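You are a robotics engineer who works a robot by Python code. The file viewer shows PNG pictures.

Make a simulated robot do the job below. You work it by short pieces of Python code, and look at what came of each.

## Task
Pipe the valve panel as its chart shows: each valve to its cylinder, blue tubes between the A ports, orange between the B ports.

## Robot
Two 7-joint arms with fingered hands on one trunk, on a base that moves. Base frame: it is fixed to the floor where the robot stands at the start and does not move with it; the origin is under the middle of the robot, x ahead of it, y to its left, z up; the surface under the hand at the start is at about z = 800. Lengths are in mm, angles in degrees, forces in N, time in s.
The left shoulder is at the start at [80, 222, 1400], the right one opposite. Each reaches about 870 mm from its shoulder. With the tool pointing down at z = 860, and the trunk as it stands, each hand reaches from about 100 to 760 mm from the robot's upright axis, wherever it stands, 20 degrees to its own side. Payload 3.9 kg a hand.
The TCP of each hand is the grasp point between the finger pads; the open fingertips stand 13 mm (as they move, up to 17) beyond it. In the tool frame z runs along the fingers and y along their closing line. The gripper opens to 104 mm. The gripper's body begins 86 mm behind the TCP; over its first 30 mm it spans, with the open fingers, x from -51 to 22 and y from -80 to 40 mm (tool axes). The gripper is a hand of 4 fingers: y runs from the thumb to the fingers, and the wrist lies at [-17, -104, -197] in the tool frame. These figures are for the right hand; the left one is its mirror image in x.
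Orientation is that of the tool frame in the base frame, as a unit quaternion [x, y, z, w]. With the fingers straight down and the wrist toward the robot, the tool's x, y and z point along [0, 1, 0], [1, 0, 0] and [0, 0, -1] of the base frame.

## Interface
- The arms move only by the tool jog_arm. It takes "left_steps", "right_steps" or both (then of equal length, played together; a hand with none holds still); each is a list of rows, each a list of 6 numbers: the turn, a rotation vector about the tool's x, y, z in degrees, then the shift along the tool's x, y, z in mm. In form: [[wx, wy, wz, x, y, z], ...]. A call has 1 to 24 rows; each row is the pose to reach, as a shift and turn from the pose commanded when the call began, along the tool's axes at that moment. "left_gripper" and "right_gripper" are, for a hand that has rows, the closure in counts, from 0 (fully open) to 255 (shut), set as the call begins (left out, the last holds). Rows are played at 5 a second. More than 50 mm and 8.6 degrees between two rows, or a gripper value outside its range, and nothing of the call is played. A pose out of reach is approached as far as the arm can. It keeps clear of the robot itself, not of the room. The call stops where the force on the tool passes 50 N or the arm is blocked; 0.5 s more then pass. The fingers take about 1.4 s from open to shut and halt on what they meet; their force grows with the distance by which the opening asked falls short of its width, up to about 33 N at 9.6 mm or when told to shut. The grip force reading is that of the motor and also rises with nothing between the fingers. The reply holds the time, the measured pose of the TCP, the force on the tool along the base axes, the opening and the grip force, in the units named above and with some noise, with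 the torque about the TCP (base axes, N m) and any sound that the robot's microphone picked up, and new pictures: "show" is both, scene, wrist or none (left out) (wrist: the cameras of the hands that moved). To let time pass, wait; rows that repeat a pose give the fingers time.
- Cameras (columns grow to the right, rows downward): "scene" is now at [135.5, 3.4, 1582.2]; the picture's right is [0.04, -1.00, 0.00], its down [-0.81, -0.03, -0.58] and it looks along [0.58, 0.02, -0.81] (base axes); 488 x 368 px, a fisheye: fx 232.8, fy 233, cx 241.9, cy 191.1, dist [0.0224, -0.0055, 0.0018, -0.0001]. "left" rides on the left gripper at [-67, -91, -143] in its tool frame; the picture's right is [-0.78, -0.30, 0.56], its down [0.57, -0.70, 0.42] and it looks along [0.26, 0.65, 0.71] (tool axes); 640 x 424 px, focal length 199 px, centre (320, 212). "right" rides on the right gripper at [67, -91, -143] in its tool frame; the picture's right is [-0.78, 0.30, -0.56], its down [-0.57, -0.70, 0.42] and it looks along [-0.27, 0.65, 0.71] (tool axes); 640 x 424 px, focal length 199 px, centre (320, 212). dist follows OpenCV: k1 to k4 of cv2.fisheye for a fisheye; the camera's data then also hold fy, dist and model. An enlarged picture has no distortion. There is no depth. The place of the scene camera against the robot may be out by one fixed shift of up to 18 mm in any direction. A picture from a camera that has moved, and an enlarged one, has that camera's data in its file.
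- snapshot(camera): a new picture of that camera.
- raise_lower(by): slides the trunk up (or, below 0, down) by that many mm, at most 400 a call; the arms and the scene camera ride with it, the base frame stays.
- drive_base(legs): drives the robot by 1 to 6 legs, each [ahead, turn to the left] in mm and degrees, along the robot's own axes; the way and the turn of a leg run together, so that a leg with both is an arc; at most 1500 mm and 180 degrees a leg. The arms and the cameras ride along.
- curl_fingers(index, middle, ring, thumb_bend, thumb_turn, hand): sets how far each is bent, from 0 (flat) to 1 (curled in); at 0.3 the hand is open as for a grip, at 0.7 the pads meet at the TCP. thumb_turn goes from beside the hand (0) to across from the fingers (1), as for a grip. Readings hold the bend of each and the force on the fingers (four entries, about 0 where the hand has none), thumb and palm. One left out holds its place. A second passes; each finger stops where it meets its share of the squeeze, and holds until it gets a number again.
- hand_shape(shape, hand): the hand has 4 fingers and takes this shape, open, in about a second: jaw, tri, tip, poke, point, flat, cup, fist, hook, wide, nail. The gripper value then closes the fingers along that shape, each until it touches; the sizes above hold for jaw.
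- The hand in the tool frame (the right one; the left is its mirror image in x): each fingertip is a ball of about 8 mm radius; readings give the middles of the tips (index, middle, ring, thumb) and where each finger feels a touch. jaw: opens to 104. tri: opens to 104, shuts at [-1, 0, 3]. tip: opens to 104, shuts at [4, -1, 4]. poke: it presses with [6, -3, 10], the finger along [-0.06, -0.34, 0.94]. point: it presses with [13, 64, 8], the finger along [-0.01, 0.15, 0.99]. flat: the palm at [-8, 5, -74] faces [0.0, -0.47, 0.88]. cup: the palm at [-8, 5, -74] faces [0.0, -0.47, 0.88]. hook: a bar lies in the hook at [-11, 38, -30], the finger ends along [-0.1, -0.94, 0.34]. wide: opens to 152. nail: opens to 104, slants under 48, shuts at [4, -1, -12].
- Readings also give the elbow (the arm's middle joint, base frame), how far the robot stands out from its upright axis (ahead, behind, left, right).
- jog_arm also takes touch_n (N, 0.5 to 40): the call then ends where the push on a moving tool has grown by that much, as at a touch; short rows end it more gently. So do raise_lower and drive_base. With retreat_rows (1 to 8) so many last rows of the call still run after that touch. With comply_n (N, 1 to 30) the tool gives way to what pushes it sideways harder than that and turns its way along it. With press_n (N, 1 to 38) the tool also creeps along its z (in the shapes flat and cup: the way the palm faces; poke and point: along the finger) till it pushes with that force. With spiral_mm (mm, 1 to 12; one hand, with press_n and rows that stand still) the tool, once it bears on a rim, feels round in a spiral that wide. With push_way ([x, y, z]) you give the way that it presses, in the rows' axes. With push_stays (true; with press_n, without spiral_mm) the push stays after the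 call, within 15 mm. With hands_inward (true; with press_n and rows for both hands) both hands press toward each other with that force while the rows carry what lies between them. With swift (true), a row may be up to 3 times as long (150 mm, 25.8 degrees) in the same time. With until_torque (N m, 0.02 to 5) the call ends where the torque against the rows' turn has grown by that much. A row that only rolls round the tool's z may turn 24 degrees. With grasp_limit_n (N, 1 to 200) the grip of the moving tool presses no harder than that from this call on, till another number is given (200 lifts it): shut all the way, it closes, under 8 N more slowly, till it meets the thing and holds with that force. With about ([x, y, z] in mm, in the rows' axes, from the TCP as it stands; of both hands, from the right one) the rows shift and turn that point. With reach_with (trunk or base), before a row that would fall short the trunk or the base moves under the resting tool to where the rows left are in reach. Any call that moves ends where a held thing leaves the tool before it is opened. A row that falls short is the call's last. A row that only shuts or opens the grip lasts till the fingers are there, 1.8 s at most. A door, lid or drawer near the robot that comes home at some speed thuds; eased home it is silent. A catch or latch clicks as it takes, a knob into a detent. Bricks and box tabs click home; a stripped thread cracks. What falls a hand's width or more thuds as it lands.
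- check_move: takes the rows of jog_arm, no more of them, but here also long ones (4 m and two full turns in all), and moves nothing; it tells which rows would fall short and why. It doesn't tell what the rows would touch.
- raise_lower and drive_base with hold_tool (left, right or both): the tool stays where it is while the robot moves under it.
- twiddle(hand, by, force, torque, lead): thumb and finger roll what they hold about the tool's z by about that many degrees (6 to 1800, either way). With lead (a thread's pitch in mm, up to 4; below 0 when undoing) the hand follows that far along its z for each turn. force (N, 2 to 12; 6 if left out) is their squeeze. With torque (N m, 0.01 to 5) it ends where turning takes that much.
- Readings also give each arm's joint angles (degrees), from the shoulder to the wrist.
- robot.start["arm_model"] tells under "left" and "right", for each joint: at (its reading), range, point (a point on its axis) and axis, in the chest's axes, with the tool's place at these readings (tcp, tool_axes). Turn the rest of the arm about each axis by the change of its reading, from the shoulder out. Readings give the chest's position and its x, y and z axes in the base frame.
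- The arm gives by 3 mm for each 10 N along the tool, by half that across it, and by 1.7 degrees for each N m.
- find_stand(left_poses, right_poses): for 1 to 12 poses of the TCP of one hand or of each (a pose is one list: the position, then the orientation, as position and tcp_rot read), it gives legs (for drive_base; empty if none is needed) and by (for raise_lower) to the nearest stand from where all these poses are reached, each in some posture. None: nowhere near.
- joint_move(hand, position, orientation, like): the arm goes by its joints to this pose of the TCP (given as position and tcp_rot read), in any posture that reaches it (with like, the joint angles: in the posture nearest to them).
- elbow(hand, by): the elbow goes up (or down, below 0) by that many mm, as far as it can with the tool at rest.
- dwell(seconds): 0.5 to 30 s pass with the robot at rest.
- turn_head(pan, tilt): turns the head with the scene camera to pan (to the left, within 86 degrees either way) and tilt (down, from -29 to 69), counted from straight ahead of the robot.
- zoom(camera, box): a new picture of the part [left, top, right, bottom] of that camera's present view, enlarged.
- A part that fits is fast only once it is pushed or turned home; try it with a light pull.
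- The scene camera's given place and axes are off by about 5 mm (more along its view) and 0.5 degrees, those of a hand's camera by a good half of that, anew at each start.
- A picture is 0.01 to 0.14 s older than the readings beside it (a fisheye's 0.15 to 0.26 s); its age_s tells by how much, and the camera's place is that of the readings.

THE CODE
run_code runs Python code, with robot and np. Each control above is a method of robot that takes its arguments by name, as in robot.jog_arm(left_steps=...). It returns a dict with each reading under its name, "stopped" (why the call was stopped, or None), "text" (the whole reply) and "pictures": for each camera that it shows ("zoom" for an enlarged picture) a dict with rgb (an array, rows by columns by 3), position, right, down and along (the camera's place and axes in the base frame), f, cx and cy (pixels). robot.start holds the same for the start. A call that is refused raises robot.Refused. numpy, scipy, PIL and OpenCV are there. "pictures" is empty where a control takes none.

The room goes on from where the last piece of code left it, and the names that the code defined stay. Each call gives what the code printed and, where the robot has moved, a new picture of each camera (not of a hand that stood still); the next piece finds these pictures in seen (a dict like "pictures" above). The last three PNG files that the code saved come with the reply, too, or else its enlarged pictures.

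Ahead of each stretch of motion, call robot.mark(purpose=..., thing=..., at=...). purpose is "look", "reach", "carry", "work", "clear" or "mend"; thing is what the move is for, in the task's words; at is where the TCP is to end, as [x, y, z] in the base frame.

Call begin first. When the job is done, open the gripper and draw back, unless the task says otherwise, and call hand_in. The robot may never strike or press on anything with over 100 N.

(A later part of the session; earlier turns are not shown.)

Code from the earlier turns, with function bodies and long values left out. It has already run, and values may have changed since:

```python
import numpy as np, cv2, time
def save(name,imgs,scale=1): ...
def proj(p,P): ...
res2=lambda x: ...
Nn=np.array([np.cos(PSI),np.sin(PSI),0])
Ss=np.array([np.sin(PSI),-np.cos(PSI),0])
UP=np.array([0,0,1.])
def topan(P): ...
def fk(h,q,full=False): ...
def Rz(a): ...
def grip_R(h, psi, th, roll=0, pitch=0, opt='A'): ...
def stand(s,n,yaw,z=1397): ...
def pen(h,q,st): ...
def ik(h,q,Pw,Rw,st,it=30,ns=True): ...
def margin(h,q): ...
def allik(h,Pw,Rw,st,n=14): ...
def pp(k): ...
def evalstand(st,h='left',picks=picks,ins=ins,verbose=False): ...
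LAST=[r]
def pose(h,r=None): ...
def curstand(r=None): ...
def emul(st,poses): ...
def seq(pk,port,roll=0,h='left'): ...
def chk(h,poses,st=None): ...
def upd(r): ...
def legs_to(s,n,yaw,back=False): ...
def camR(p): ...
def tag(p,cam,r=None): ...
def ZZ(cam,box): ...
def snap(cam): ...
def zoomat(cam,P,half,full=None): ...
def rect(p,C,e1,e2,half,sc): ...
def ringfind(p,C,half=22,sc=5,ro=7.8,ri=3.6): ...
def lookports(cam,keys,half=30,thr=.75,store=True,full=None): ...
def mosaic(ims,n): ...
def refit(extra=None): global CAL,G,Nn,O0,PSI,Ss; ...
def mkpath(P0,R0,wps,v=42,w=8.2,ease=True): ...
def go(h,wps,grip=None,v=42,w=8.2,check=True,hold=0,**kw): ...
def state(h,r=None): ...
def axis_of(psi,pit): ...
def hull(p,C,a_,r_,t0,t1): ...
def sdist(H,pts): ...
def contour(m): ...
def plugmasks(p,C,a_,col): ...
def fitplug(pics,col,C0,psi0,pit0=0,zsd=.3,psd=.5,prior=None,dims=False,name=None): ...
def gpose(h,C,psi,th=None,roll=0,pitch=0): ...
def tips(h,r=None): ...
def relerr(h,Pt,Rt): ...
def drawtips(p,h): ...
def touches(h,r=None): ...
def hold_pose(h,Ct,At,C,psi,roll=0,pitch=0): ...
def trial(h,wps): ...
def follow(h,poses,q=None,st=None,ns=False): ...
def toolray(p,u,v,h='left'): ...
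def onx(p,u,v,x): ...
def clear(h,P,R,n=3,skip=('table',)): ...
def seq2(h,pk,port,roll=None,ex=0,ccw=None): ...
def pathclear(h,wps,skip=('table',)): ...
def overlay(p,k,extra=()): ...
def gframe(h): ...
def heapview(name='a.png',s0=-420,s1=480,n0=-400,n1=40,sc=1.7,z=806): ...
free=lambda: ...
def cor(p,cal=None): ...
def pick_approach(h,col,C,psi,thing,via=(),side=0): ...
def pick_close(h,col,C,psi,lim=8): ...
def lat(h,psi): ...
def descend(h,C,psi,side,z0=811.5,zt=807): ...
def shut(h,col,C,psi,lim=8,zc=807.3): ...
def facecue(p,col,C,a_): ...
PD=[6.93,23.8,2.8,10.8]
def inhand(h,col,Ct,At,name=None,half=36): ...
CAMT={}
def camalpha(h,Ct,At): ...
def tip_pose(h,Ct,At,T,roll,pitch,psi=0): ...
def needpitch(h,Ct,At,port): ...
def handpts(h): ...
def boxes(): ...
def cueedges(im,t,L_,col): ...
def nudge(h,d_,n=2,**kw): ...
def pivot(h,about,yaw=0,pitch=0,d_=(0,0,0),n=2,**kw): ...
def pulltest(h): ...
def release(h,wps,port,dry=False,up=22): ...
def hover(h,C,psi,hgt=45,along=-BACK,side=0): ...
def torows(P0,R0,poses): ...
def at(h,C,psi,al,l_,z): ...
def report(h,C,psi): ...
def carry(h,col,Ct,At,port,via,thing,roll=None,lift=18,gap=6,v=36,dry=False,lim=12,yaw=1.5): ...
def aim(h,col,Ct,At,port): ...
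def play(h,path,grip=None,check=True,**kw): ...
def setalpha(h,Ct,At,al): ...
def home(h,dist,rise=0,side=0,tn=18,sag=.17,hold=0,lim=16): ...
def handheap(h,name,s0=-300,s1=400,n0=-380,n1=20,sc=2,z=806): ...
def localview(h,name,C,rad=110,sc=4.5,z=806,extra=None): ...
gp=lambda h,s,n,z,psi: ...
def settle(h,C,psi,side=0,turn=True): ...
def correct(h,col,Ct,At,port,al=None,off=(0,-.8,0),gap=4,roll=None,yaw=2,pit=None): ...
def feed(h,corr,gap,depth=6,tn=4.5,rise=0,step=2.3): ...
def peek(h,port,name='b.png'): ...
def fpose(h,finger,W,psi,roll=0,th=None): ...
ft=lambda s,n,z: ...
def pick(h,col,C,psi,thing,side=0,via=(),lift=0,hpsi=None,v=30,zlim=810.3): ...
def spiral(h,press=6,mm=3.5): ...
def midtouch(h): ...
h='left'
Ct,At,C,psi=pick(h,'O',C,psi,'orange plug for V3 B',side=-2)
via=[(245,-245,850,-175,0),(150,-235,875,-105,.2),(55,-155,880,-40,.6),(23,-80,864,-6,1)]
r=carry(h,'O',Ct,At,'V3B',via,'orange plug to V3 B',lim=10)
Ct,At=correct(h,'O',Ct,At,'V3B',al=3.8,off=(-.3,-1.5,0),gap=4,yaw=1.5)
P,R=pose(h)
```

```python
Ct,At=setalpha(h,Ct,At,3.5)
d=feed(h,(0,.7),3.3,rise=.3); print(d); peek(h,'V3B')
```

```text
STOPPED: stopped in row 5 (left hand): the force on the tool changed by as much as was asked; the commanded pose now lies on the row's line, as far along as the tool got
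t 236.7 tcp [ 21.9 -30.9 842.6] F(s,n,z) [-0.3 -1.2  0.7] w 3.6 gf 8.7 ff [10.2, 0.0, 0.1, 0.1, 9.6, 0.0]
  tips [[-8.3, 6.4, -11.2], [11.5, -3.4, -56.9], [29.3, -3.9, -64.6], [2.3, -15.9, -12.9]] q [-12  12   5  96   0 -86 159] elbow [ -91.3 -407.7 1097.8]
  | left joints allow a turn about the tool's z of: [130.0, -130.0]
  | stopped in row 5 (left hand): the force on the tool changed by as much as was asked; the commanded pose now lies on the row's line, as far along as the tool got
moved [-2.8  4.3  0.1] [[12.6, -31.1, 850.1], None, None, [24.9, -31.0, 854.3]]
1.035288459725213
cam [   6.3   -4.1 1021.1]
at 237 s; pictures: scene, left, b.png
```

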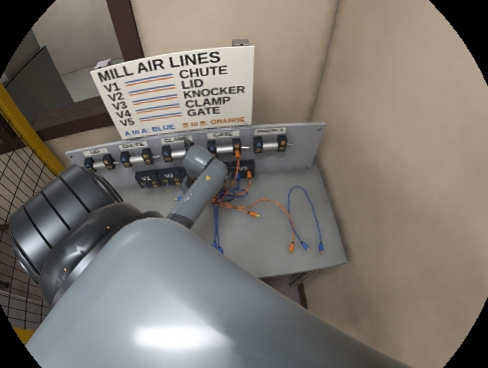

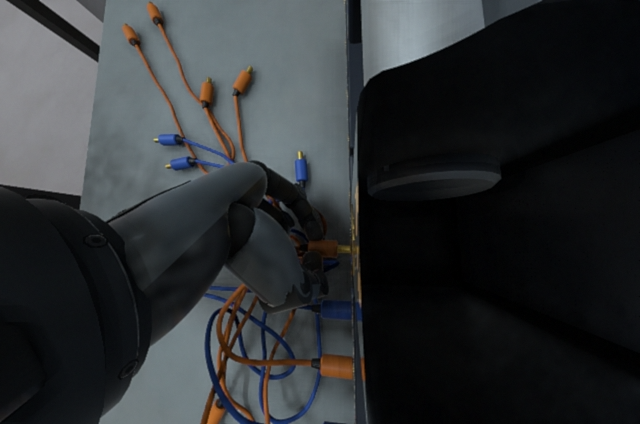

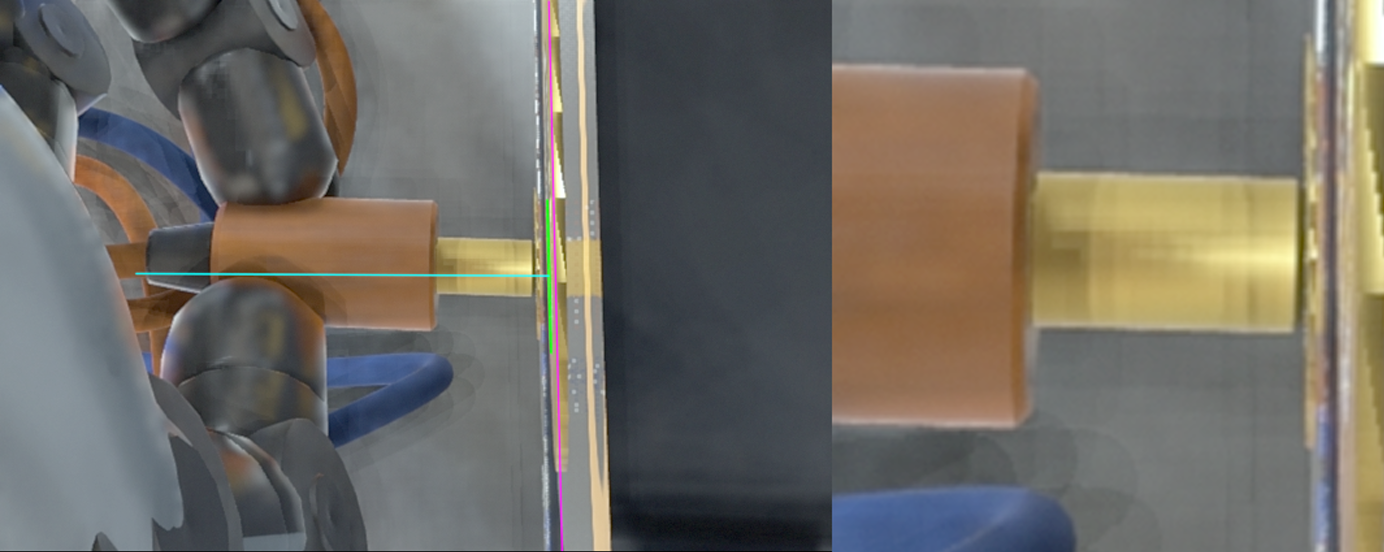

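```python
print(spiral(h)); peek(h,'V3B')
```

```text
t 254.4 tcp [ 20.7 -29.7 841.3] F(s,n,z) [ 0.1 -3.7  0.5] w 2.9 gf 9.9 ff [10.9, 0.0, 0.1, 0.1, 11.1, 0.0]
  tips [[-7.7, 5.7, -11.7], [11.6, -1.9, -56.8], [30.1, -5.3, -64.2], [3.3, -14.0, -13.4]] q [-11  11   7  95  -1 -86 158] elbow [ -86.3 -408.9 1095.3]
  | left joints allow a turn about the tool's z of: [130.0, -130.0]
  | the left tool went since the first touch: [1.7, 2.6, -1.4]
moved [-1.1  1.2 -1.3] turn [-0.  -0.   0.1] [[14.4, -31.4, 848.0], None, None, [25.3, -31.3, 851.8]] took 17.7
False
cam [   5.1   -2.8 1019.8]
at 255 s; pictures: scene, b.png
```

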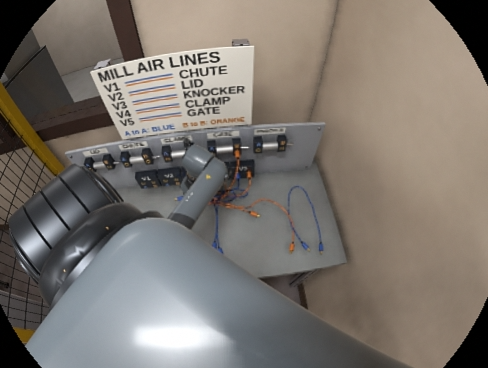

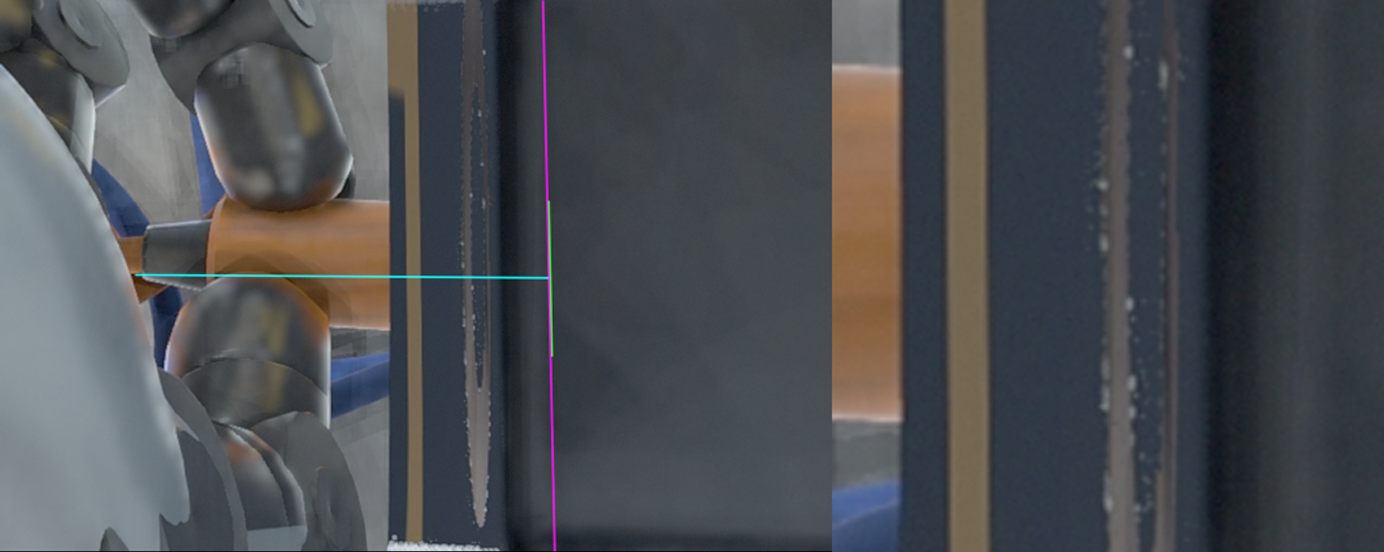

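```python
robot.mark(purpose='mend',thing='orange plug at V3 B',at=(pose(h)[0]-Nn*6+UP*3).tolist())
r=nudge(h,(1,-6.5,3.5),2)
Ct,At=aim(h,'O',Ct,At,'V3B'); P,R=pose(h); print('cam',topan(P+R@CAMT[h]['position']))
```

```text
t 255.5 tcp [ 23.  -33.2 845.3] F(s,n,z) [-0.2 -0.   1. ] w 2.8 gf 4.1 ff [6.8, 0.0, 0.1, 0.1, 6.3, 0.0]
  tips [[-8.1, 7.1, -12.1], [11.0, -3.1, -58.0], [30.1, -5.3, -64.2], [2.2, -14.2, -11.7]] q [-12  10   7  96  -2 -86 158] elbow [ -86.8 -412.6 1093.9]
  | left joints allow a turn about the tool's z of: [130.0, -130.0]
moved [ 2.3 -3.5  4. ] [[15.5, -34.3, 853.4], None, None, [26.7, -33.7, 857.3]]
inhand: C [ 16.1 -27.4 855.2] psi -16.1 pit 7.5 cost 46.3 tip [ 22.3  -5.8 858.1] Ct [-10.5  -1.9  -8.1] d 1.45 alpha 10.6 (was 4.5) pinch at -4.9
port [ 21.   -0.  855.1] touch [[15.5, -34.3, 853.4], None, None, [26.7, -33.7, 857.3]]
cam [   7.8   -6.7 1023.9]
at 256 s; pictures: scene, left, a.png
```

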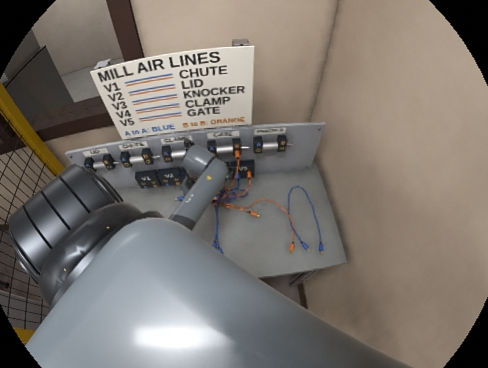

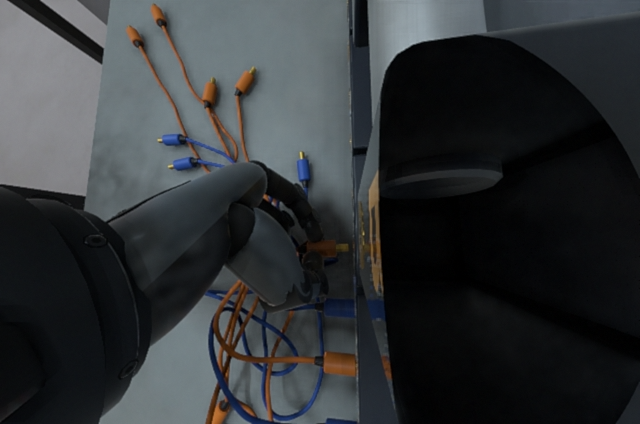

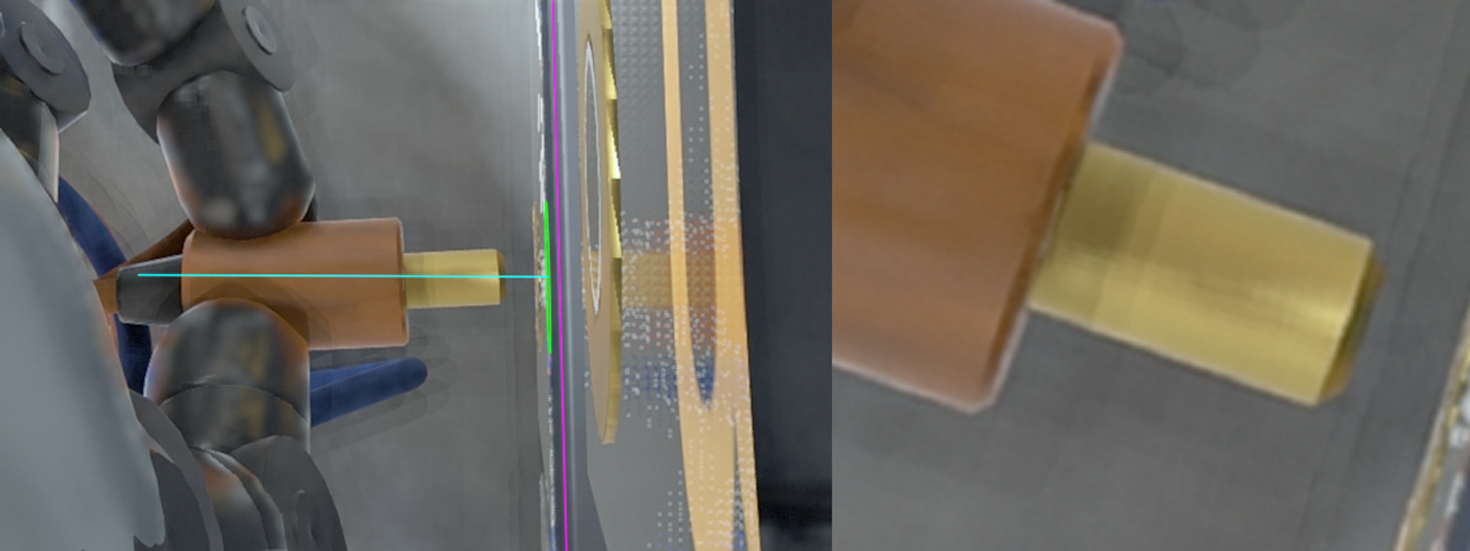

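```python
def face(h,port,n=-16,name='b.png',half=9,sc=40):
    C=pp(port)+Nn*n; z=cor(zoomat(h,C,36)); v_=z['position']-C; v_-=Nn*(v_@Nn); v_/=np.linalg.norm(v_)
    g_=lambda a_: np.clip(255*(a_/255.)**.6,0,255).astype(np.uint8)
    im=g_(rect(z,C,Nn,np.cross(v_,Nn),half,sc)).copy()
    save(name,[im]); print('cam',topan(z['position']),'level alpha at n',n,np.degrees(np.arctan((topan(z['position'])[1]-n)/np.linalg.norm(z['position']-C))).round(1))
face(h,'V3B',-12,half=14,sc=40)
print(PD)
```

```text
cam [   9.4   -3.6 1022.7] level alpha at n -12 2.9
[6.93, 23.8, 2.8, 10.8]
at 256 s; pictures: b.png
```

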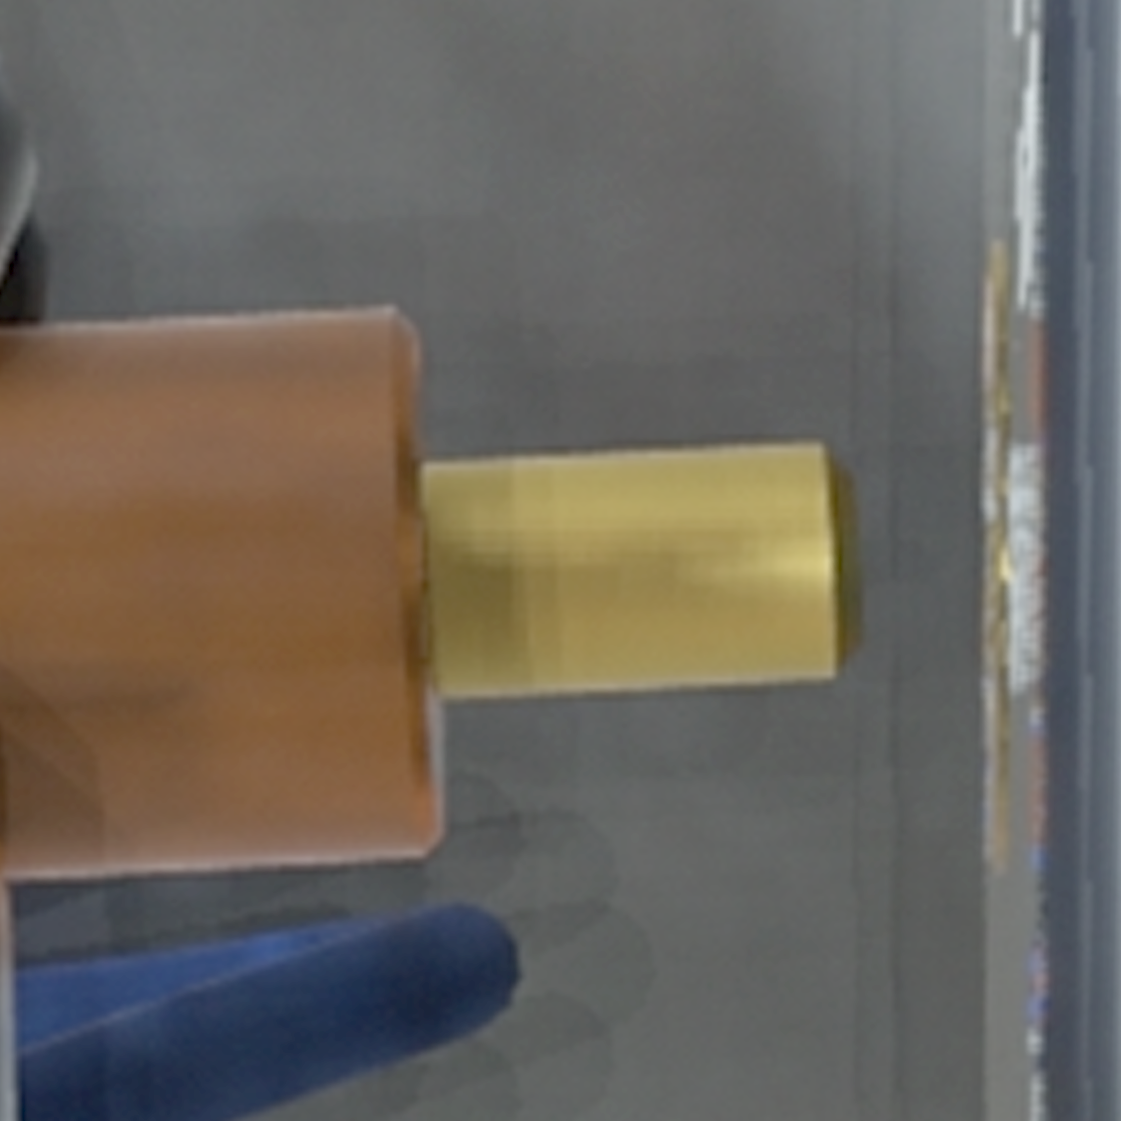

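```python
from scipy.ndimage import gaussian_filter1d
def widths(h,C,a_,ts,rad,col=None,z=None,show=False):
    # apparent radius of a cylinder on axis (C,a_) between axial offsets ts; returns lateral centre, radius ratio
    z=z or cor(zoomat(h,C,36)); v_=z['position']-C; v_-=a_*(v_@a_); D=np.linalg.norm(v_); v_/=D; l_=np.cross(v_,a_)
    ls=np.arange(-rad-3,rad+3,.02); tt=np.arange(ts[0],ts[1],.15)
    uv=proj(z,C+tt[:,None,None]*a_+ls[None,:,None]*l_).astype(np.float32)
    im=cv2.remap(z['rgb'].astype(np.float32),uv[...,0],uv[...,1],cv2.INTER_CUBIC)
    ed=[]
    for part in np.array_split(im,4):
        pr=part.mean(0); g=np.linalg.norm(gaussian_filter1d(pr,4,axis=0,order=1),axis=1); e=[]
        for sg in(-1,1):
            k=np.where(np.abs(ls-sg*rad)<1.6)[0]; i=k[np.argmax(g[k])]; j=np.arange(max(i-14,0),min(i+15,len(ls))); w_=np.clip(g[j]-.5*g[i],0,None); e.append((ls[j]*w_).sum()/w_.sum())
        ed.append(e)
    ed=np.array(ed); return ed.mean(1).round(2),(ed[:,1]-ed[:,0]).round(3),round(D,1)
for k in['V4A','V4B','V5A']: print(k,widths(h,pp(k)-Nn*12,Nn,(-8,6),6.93))
a_=axis_of(2.2,0); Cf=pp('V3B')-Nn*15.3+Ss*.55
for i in range(3):
    z=cor(zoomat(h,Cf,36)); print('body',widths(h,Cf,a_,(-7,-1.5),6.93,z=z),'pin',widths(h,Cf,a_,(3,9.5),2.8,z=z))
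print(robot.snapshot(camera='left').keys())
```

```text
V4A (array([0.3, 0.3, 0.4, 0.4]), array([14. , 13.9, 13.8, 13.8]), np.float64(177.9))
V4B (array([0.8, 0.7, 0.6, 0.6]), array([13.8, 13.8, 13.8, 13.8]), np.float64(196.0))
code111:13: RuntimeWarning: invalid value encountered in scalar divide
  k=np.where(np.abs(ls-sg*rad)<1.6)[0]; i=k[np.argmax(g[k])]; j=np.arange(max(i-14,0),min(i+15,len(ls))); w_=np.clip(g[j]-.5*g[i],0,None); e.append((ls[j]*w_).sum()/w_.sum())
V5A (array([nan, nan, nan, nan]), array([nan, nan, nan, nan]), np.float64(224.7))
body (array([-0.1, -0. , -0. , -0. ]), array([13.9, 13.8, 13.8, 13.8]), np.float64(168.0)) pin (array([0.1, 0.1, 0.1, 0.2]), array([5.9, 5.9, 5.9, 5.9]), np.float64(168.0))
body (array([-0.1, -0. , -0. , -0. ]), array([13.9, 13.8, 13.8, 13.8]), np.float64(168.0)) pin (array([0.1, 0.1, 0.1, 0.2]), array([5.9, 5.9, 5.9, 5.9]), np.float64(168.0))
body (array([-0.1, -0. , -0. , -0. ]), array([13.9, 13.8, 13.8, 13.8]), np.float64(168.0)) pin (array([0.1, 0.1, 0.1, 0.2]), array([5.9, 5.9, 5.9, 5.9]), np.float64(168.0))
dict_keys(['stopped', 'text', 'taken', 'pictures'])
at 256 s; pictures: 981_zoom.png, 983_zoom.png, 985_zoom.png
```

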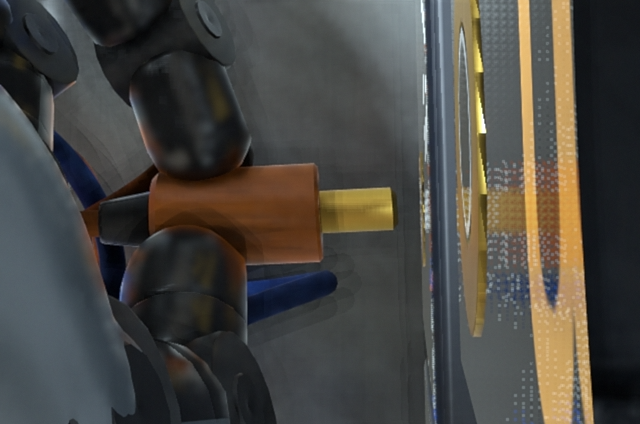

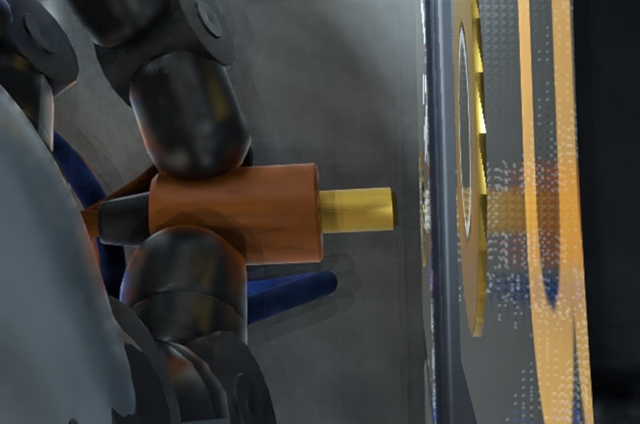

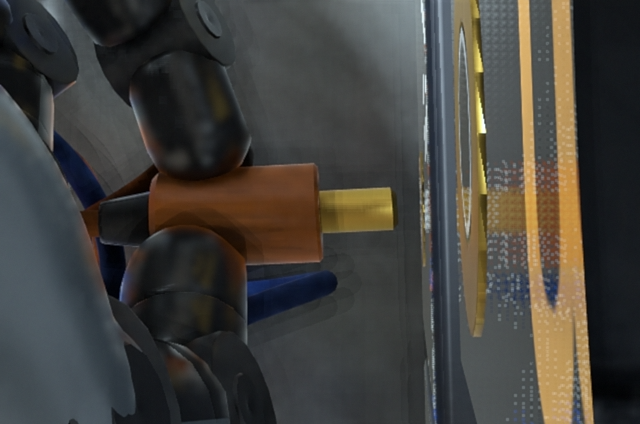

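```python
def wl(x): return [np.round(x[0],2).tolist(),np.round(x[1],3).tolist(),float(x[2])]
for i in range(2):
  for k in['V4A','V4B']: print(k,wl(widths(h,pp(k)-Nn*12,Nn,(-9,7),6.93)))
for i in range(3):
    z=cor(zoomat(h,Cf,36)); print('body',wl(widths(h,Cf,a_,(-7,-1.5),6.93,z=z)),'pin',wl(widths(h,Cf,a_,(3,9.5),2.8,z=z)))
save('a.png',[zoomat(h,pp('V4A')-Nn*12,36)['rgb'],zoomat(h,pp('V4B')-Nn*12,36)['rgb']])
```

```text
V4A [[0.34, 0.35, 0.4, 0.4], [13.962, 13.942, 13.807, 13.788], 177.9]
V4B [[0.76, 0.72, 0.63, 0.56], [13.795, 13.814, 13.804, 13.825], 196.0]
V4A [[0.34, 0.35, 0.4, 0.4], [13.962, 13.943, 13.807, 13.788], 177.9]
V4B [[0.76, 0.72, 0.63, 0.57], [13.793, 13.814, 13.805, 13.826], 196.0]
body [[-0.06, -0.04, -0.01, -0.0], [13.862, 13.816, 13.851, 13.811], 168.0] pin [[0.08, 0.11, 0.14, 0.16], [5.93, 5.947, 5.941, 5.92], 168.0]
body [[-0.06, -0.04, -0.01, -0.0], [13.864, 13.814, 13.849, 13.811], 168.0] pin [[0.08, 0.11, 0.14, 0.16], [5.931, 5.947, 5.942, 5.919], 168.0]
body [[-0.05, -0.04, -0.01, -0.0], [13.862, 13.815, 13.85, 13.81], 168.0] pin [[0.08, 0.11, 0.14, 0.16], [5.93, 5.949, 5.94, 5.921], 168.0]
at 256 s; pictures: a.png
```

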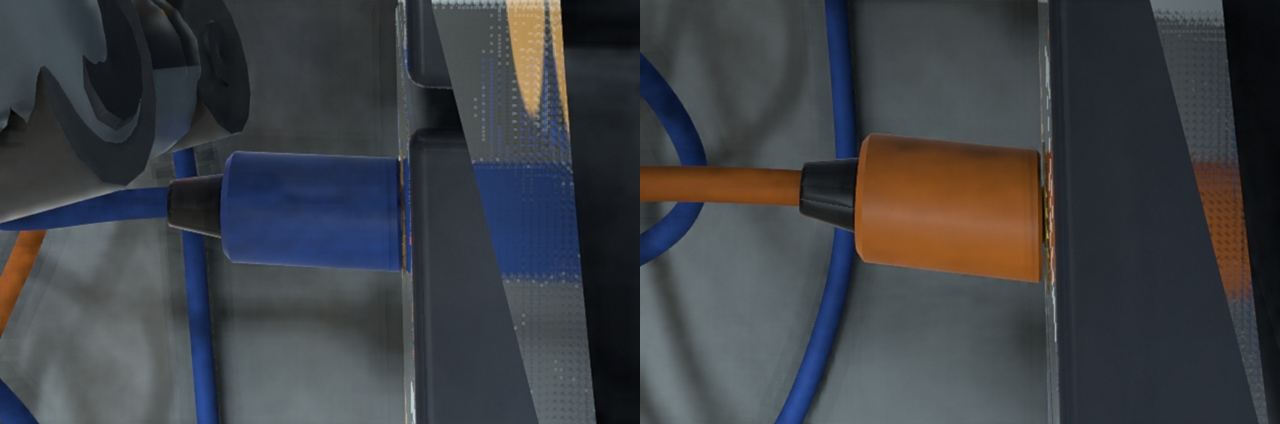

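```python
robot.mark(purpose='work',thing='orange plug into V3 B',at=(pp('V3B')-Nn*19-UP*11).tolist())
d=feed(h,(0,0),3.3,rise=0,depth=7); print(d); peek(h,'V3B')
```

```text
STOPPED: stopped in row 5 (left hand): the force on the tool changed by as much as was asked; the commanded pose now lies on the row's line, as far along as the tool got
t 257.2 tcp [ 21.7 -29.4 845.2] F(s,n,z) [-0.3 -2.7  0.9] w 1.9 gf 6.9 ff [8.9, 0.0, 0.0, 0.0, 8.7, 0.0]
  tips [[-7.8, 5.8, -11.8], [11.8, -1.6, -57.2], [30.1, -5.3, -64.2], [2.2, -14.2, -11.7]] q [-11  10   7  96  -1 -86 157] elbow [ -88.  -407.8 1093.5]
  | left joints allow a turn about the tool's z of: [130.0, -130.0]
  | stopped in row 5 (left hand): the force on the tool changed by as much as was asked; the commanded pose now lies on the row's line, as far along as the tool got
moved [-1.3  3.8 -0.1] [[13.4, -29.1, 853.1], None, None, [25.5, -28.4, 856.5]]
0.5393561532856319
cam [   6.1   -2.5 1023.7]
at 257 s; pictures: scene, left, b.png
```

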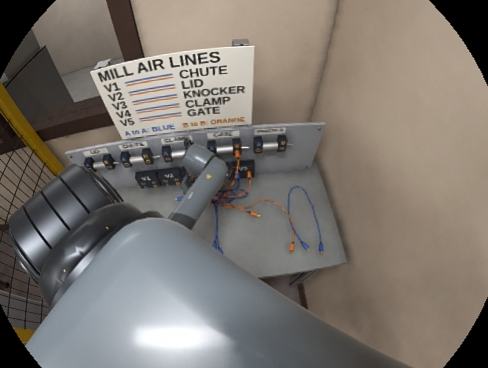

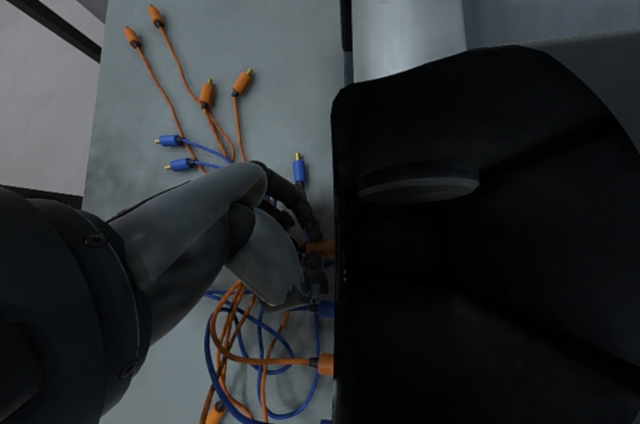

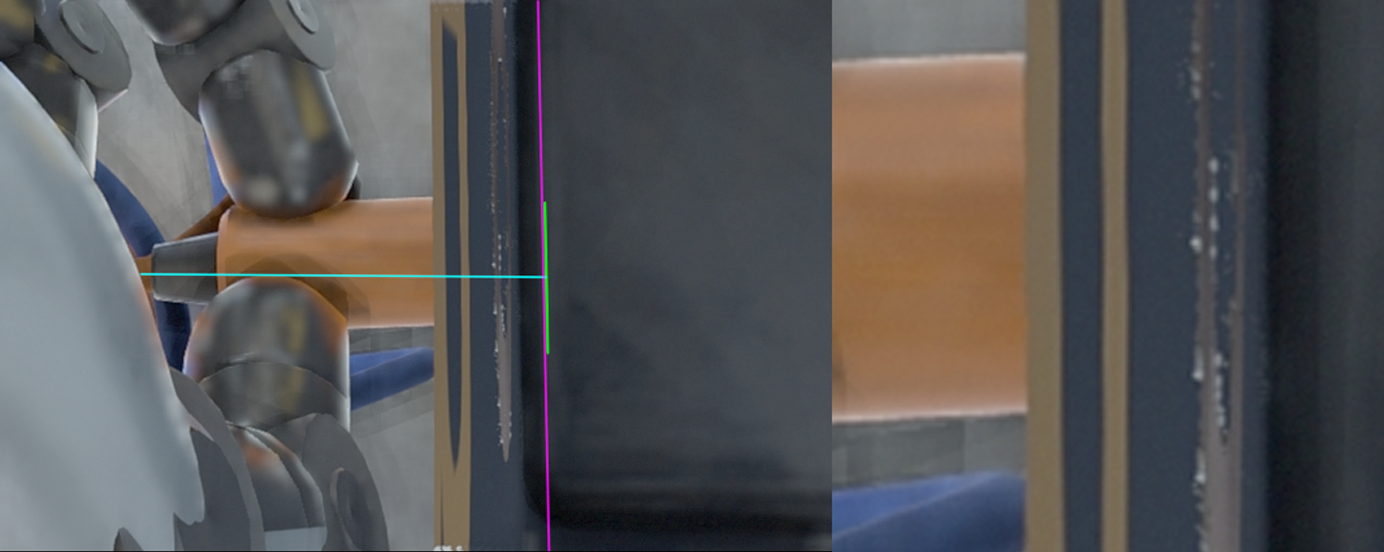

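```python
for k in['V4A','V4B']: print(k,wl(widths(h,pp(k)-Nn*12,Nn,(-11,-6),6.93)))
Cf=pp('V3B')-Nn*12-Ss*1.5
print('body',wl(widths(h,Cf,a_,(-7,-1.5),6.93)))
f_=snap(h); save('a.png',[zoomat(h,pp('V4A')-Nn*12,60,f_)['rgb']],2)
z=zoomat('scene',pp('V3B')-Nn*15,30); save('b.png',[z['rgb']],1.5)
```

```text
V4A [[1.26, 1.26, 1.25, 1.28], [14.07, 14.08, 14.037, 14.067], 179.4]
V4B [[1.44, 1.4, 1.39, 1.37], [13.95, 13.884, 13.891, 13.893], 197.9]
body [[0.13, 0.14, 0.15, 0.16], [13.878, 13.832, 13.906, 13.844], 168.6]
at 257 s; pictures: a.png, b.png
```

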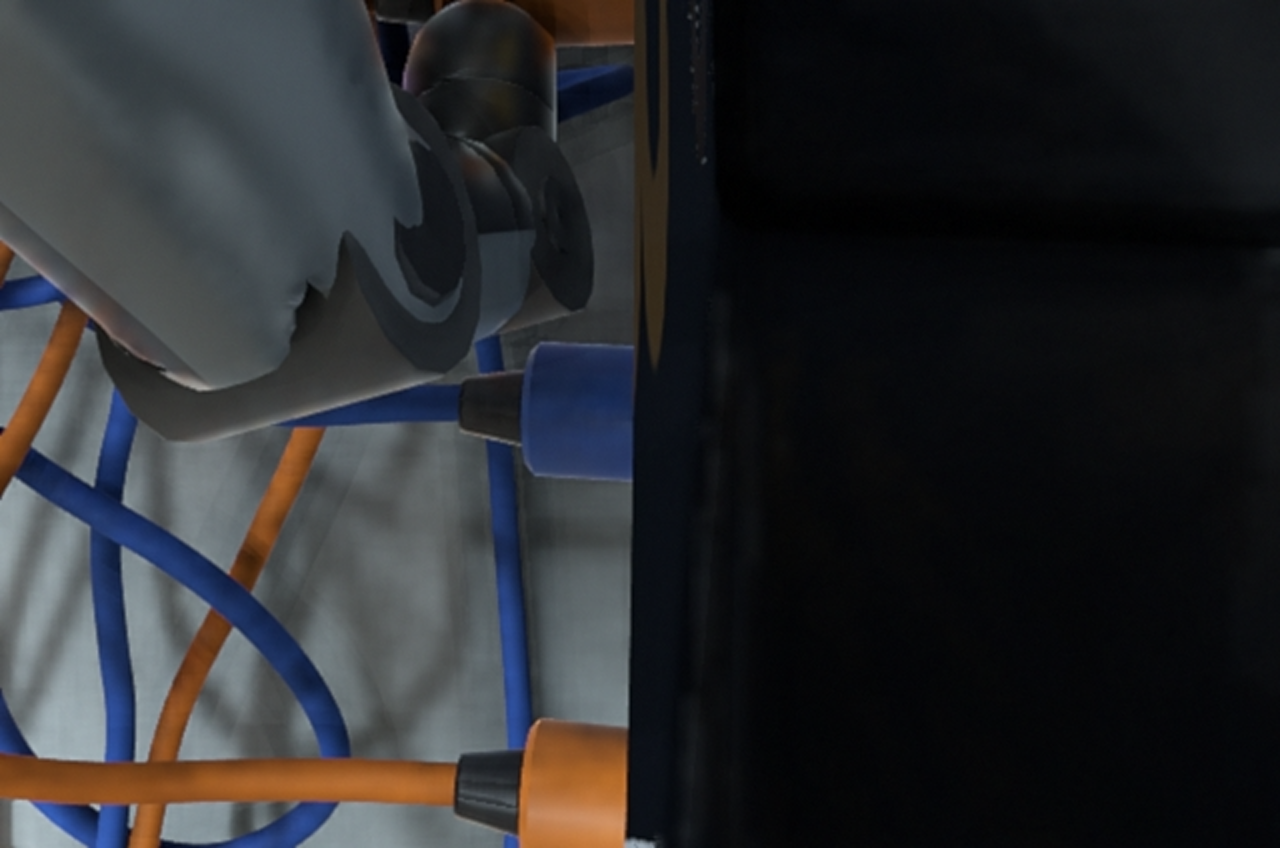

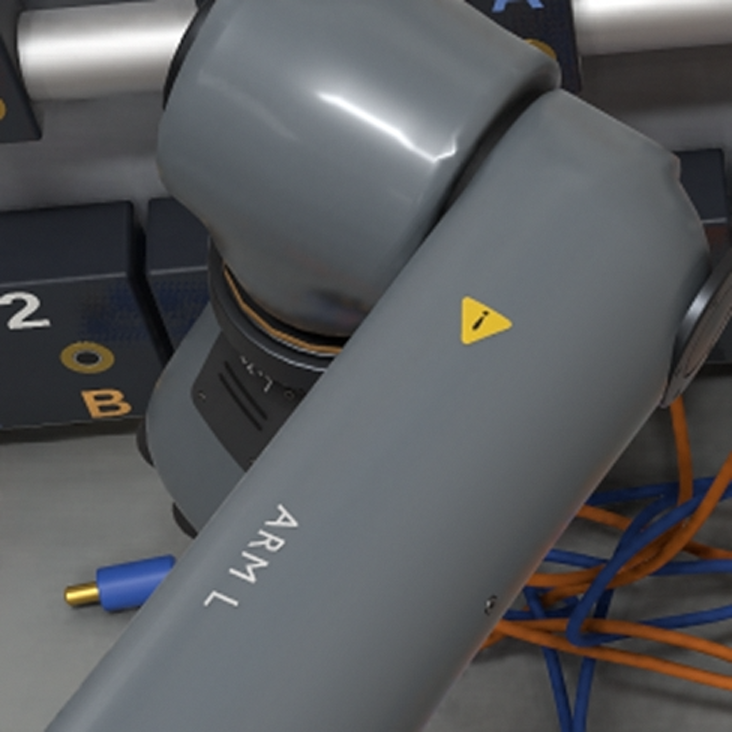

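```python
def refeed(h,ds,dz,back=3,depth=7,tn=4.5,rise=0):
    P,R=pose(h); c_=Ss*ds+UP*dz
    pts=[-Nn*back+c_*.5,-Nn*back+c_]+[c_+Nn*d_+UP*rise*np.clip(d_/4,0,1) for d_ in np.linspace(-back,depth,int(np.ceil((depth+back)/2.2))+1)[1:]]
    r=upd(robot.jog_arm(**{h+'_steps':[np.r_[0,0,0,R.T@p].tolist() for p in pts]},touch_n=tn)); state(h); d_=topan(pose(h)[0])-topan(P); print('moved',d_,touches(h)); return d_[1]
refeed(h,1.3,.3)
for k in['V4A','V4B']: print(k,wl(widths(h,pp(k)-Nn*12,Nn,(-11,-8),6.93)))
peek(h,'V3B')
```

```text
STOPPED: stopped in row 6 (left hand): the force on the tool changed by as much as was asked; the commanded pose now lies on the row's line, as far along as the tool got
t 258.9 tcp [ 24.  -29.1 845. ] F(s,n,z) [ 0.5 -0.9  0.1] w 1.8 gf 8.7 ff [9.4, 0.1, 0.0, 0.0, 9.0, 0.0]
  tips [[-7.8, 5.8, -11.8], [11.8, -1.6, -57.2], [29.2, -3.1, -63.9], [2.1, -15.2, -11.1]] q [-11  10   7  96  -2 -86 157] elbow [ -85.4 -410.5 1095.9]
  | left joints allow a turn about the tool's z of: [130.0, -130.0]
  | stopped in row 6 (left hand): the force on the tool changed by as much as was asked; the commanded pose now lies on the row's line, as far along as the tool got
moved [ 2.3  0.3 -0.2] [[17.4, -28.7, 850.4], None, None, [29.8, -27.6, 854.6]]
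V4A [[0.67, 0.68, 0.68, 0.64], [14.102, 14.065, 14.01, 14.053], 178.3]
V4B [[0.96, 0.91, 0.87, 0.86], [14.091, 14.023, 13.915, 13.878], 196.4]
cam [   8.8   -2.6 1023.6]
at 259 s; pictures: scene, b.png
```

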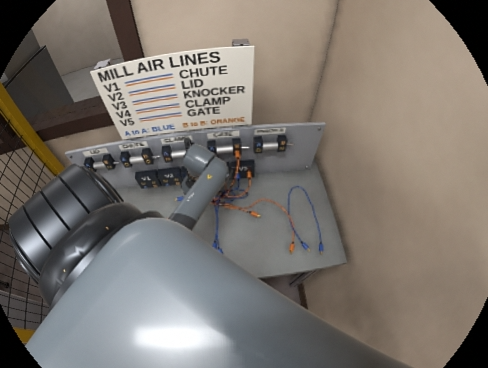

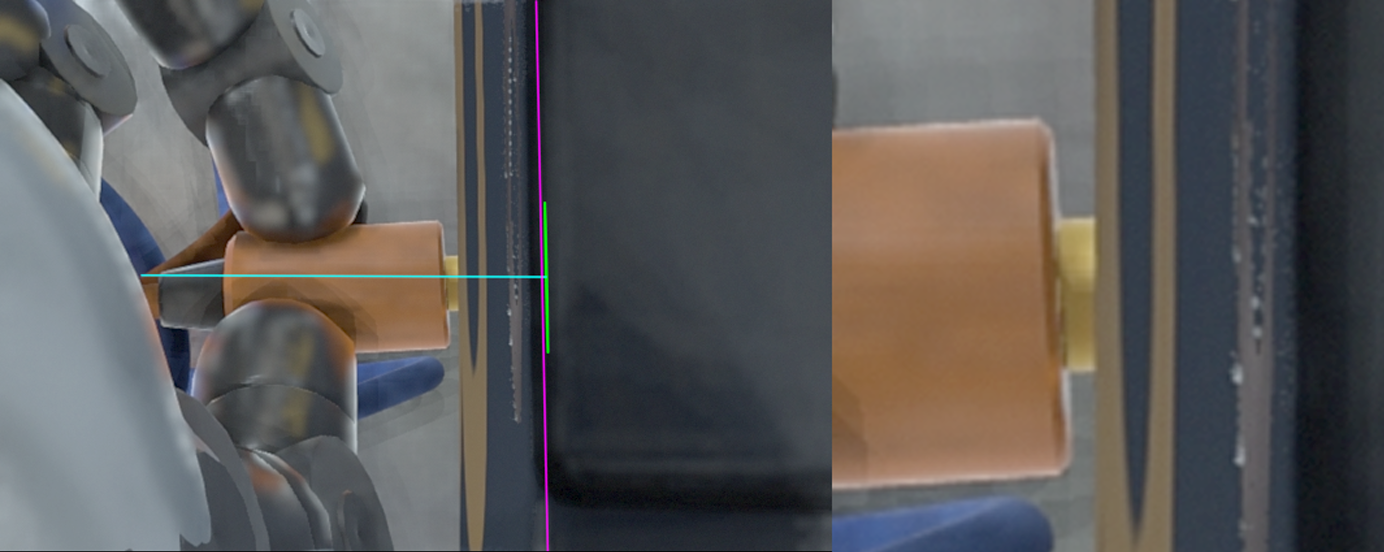

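```python
Cf=pp('V3B')-Nn*11+Ss*.8; a_=axis_of(3.2,0)
z=cor(zoomat(h,Cf,36))
print('body',wl(widths(h,Cf,a_,(-8,-1.5),6.93,z=z)),'pin',wl(widths(h,Cf,a_,(.5,1.4),2.9,z=z)))
face(h,'V3B',-24,half=16,sc=35)
print(LAST[0]['left_touch'])
```

```text
body [[-0.0, 0.0, 0.01, 0.01], [13.832, 13.808, 13.813, 13.805], 168.4] pin [[0.02, 0.03, 0.02, 0.02], [5.97, 5.933, 5.942, 5.934], 168.4]
cam [   9.2    1.3 1023.1] level alpha at n -24 8.5
[[-5.0, 2.2, -6.6], None, None, [-0.1, -10.0, -5.3]]
at 259 s; pictures: b.png
```

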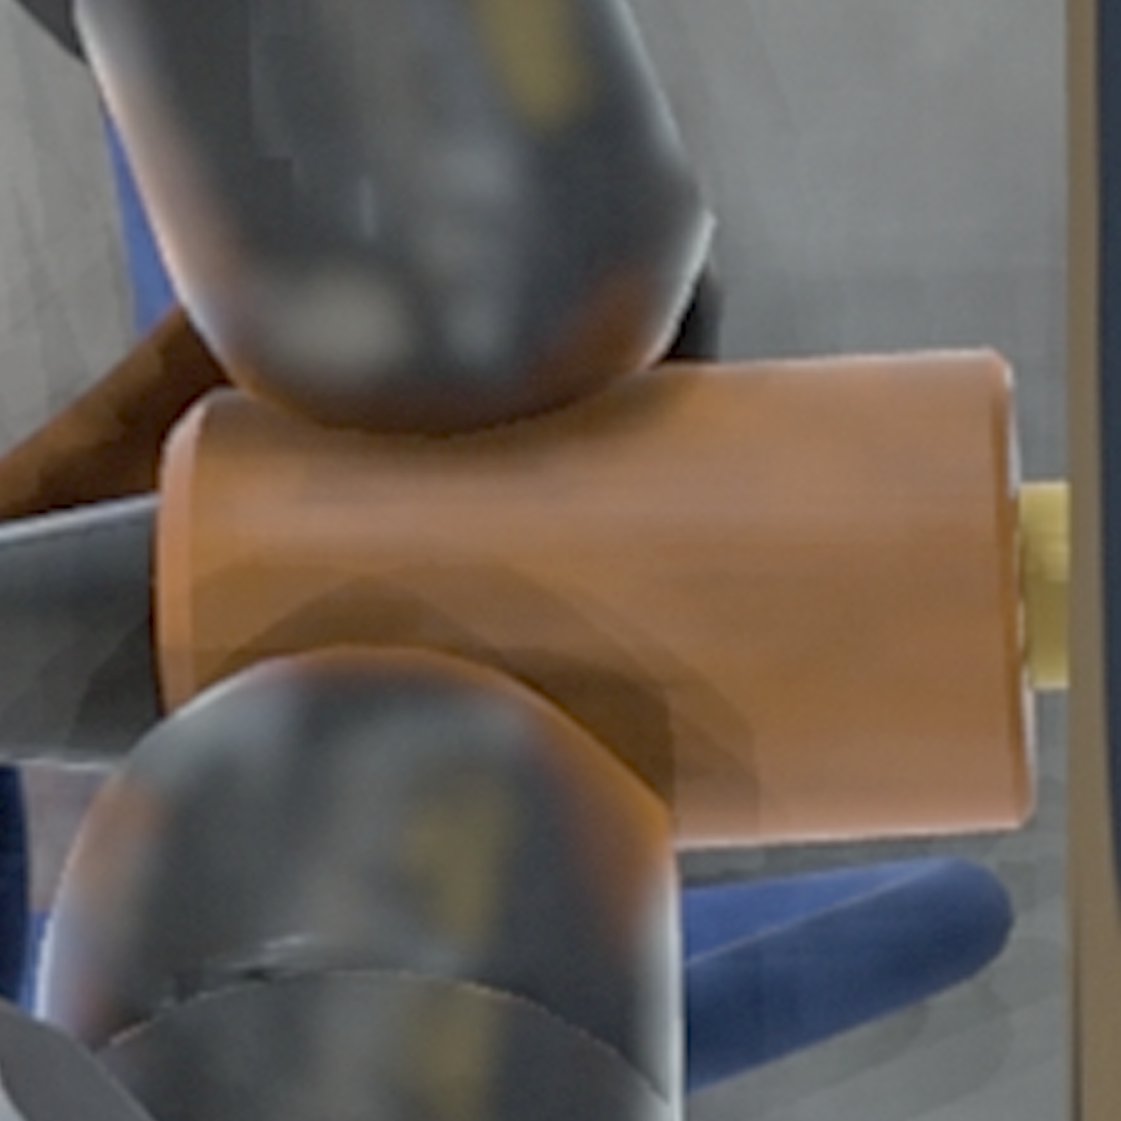

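```python
refeed(h,-.7,2.0,back=2.5)
for k in['V4A','V4B']: print(k,wl(widths(h,pp(k)-Nn*12,Nn,(-11,-8),6.93)))
peek(h,'V3B')
```

```text
STOPPED: stopped in row 7 (left hand): the force on the tool changed by as much as was asked; the commanded pose now lies on the row's line, as far along as the tool got
t 260.9 tcp [ 23.2 -25.  847. ] F(s,n,z) [-0.7 -0.1 -0.2] w 2.0 gf 8.9 ff [10.1, 0.1, 0.1, 0.0, 9.9, 0.0]
  tips [[-7.8, 5.8, -11.8], [11.8, -1.6, -57.2], [29.2, -3.1, -63.9], [1.2, -15.1, -12.2]] q [-10  10   7  95  -1 -87 157] elbow [ -85.1 -408.2 1096.3]
  | left joints allow a turn about the tool's z of: [130.0, -130.0]
  | stopped in row 7 (left hand): the force on the tool changed by as much as was asked; the commanded pose now lies on the row's line, as far along as the tool got
moved [-0.9  4.1  2. ] [[15.9, -25.1, 853.1], None, None, [27.8, -22.1, 857.8]]
V4A [[-0.8, 0.86, -0.73, -0.62], [15.448, 13.258, 12.107, 12.054], 180.4]
V4B [[0.24, -0.48, -0.5, -0.19], [13.484, 11.927, 14.915, 11.821], 198.4]
cam [   7.9    1.5 1025.6]
at 261 s; pictures: scene, left, b.png
```

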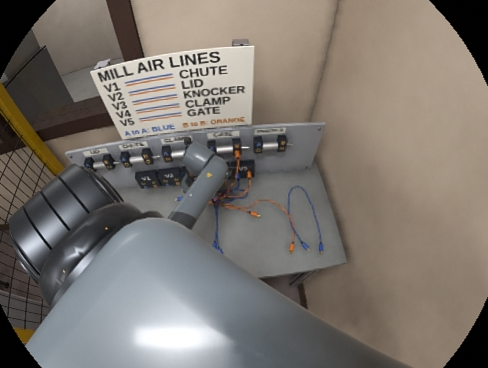

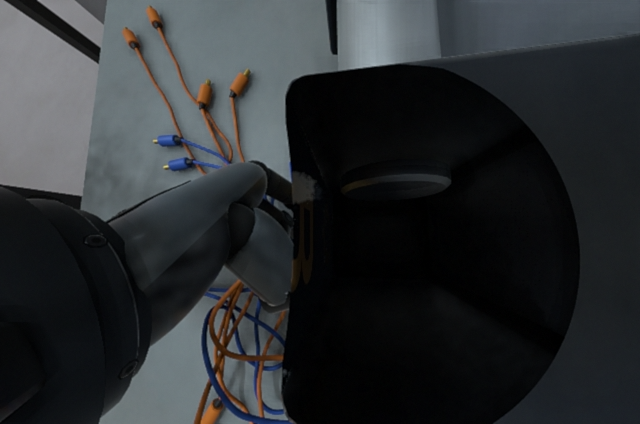

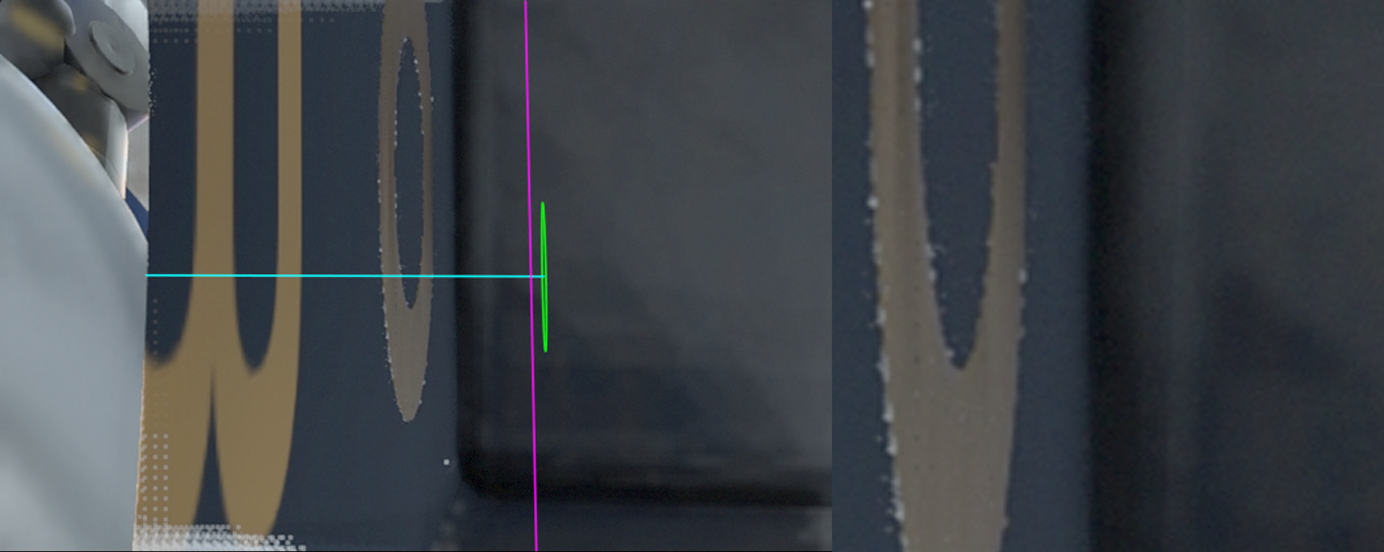

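```python
ok=home(h,14,rise=0,side=-.3,tn=17,sag=.12); print(ok)
```

```text
t 262.8 tcp [ 21.3 -15.6 848.8] F(s,n,z) [ -0.9 -10.   -0.3] w 1.4 gf 16.0 ff [18.7, 0.1, 0.0, 0.1, 16.7, 0.0]
  tips [[-7.8, 5.8, -11.8], [11.8, -1.6, -57.2], [29.2, -3.1, -63.9], [4.7, -13.5, -13.3]] q [ -8  11   8  93   0 -87 156] elbow [ -80.7 -398.  1093.8]
  | left joints allow a turn about the tool's z of: [130.0, -120.0]
moved [-1.9  9.4  1.8] turn [-0.4  0.1  0. ] [[14.6, -16.1, 853.5], None, None, [26.6, -16.8, 858.7]]
False
at 263 s; pictures: scene, left
```

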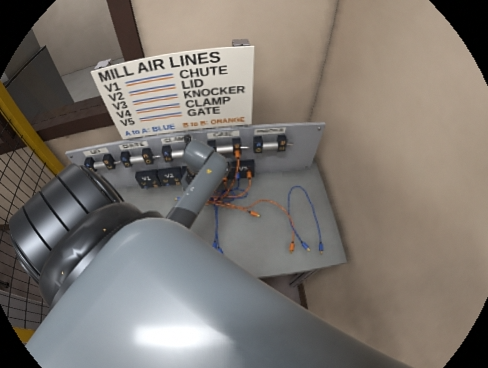

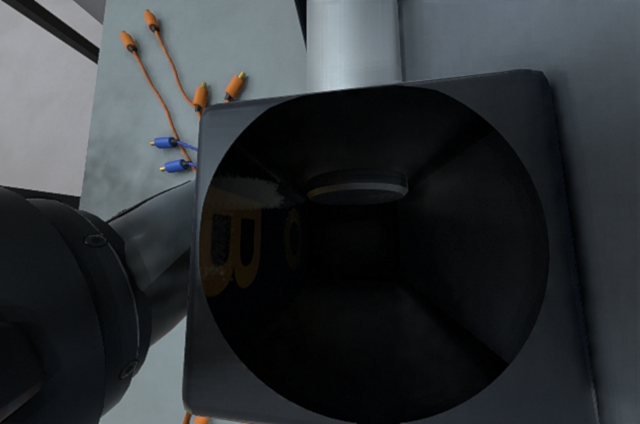

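```python
def lever(h):
    r=LAST[0]; F=np.array(r[h+'_ft_force']); T=np.array(r[[k for k in r if k.startswith(h) and 'torque' in k][0]])
    f=np.array([F@Ss,F@Nn,F[2]]); t=np.array([T@Ss,T@Nn,T[2]])
    print('F',f,'T',t.round(2).tolist(),'acts at (ds,dz) from tcp',(1000*t[2]/f[1]).round(0),(-1000*t[0]/f[1]).round(0))
lever(h); P,R=pose(h); print(clear(h,P,R,4),topan(P+R@CAMT[h]['position']))
```

```text
F [ -0.9 -10.   -0.3] T [0.04, 0.01, 0.05] acts at (ds,dz) from tcp -5.0 4.0
[(-1.4, 'cam', 'board'), (-1.1, 'thip', 'valves'), (11.9, 'cam', 'CLB'), (12.1, 'cam', 'chart')] [   6.4   12.1 1027.2]
at 263 s; pictures: none, as the robot has not moved
```

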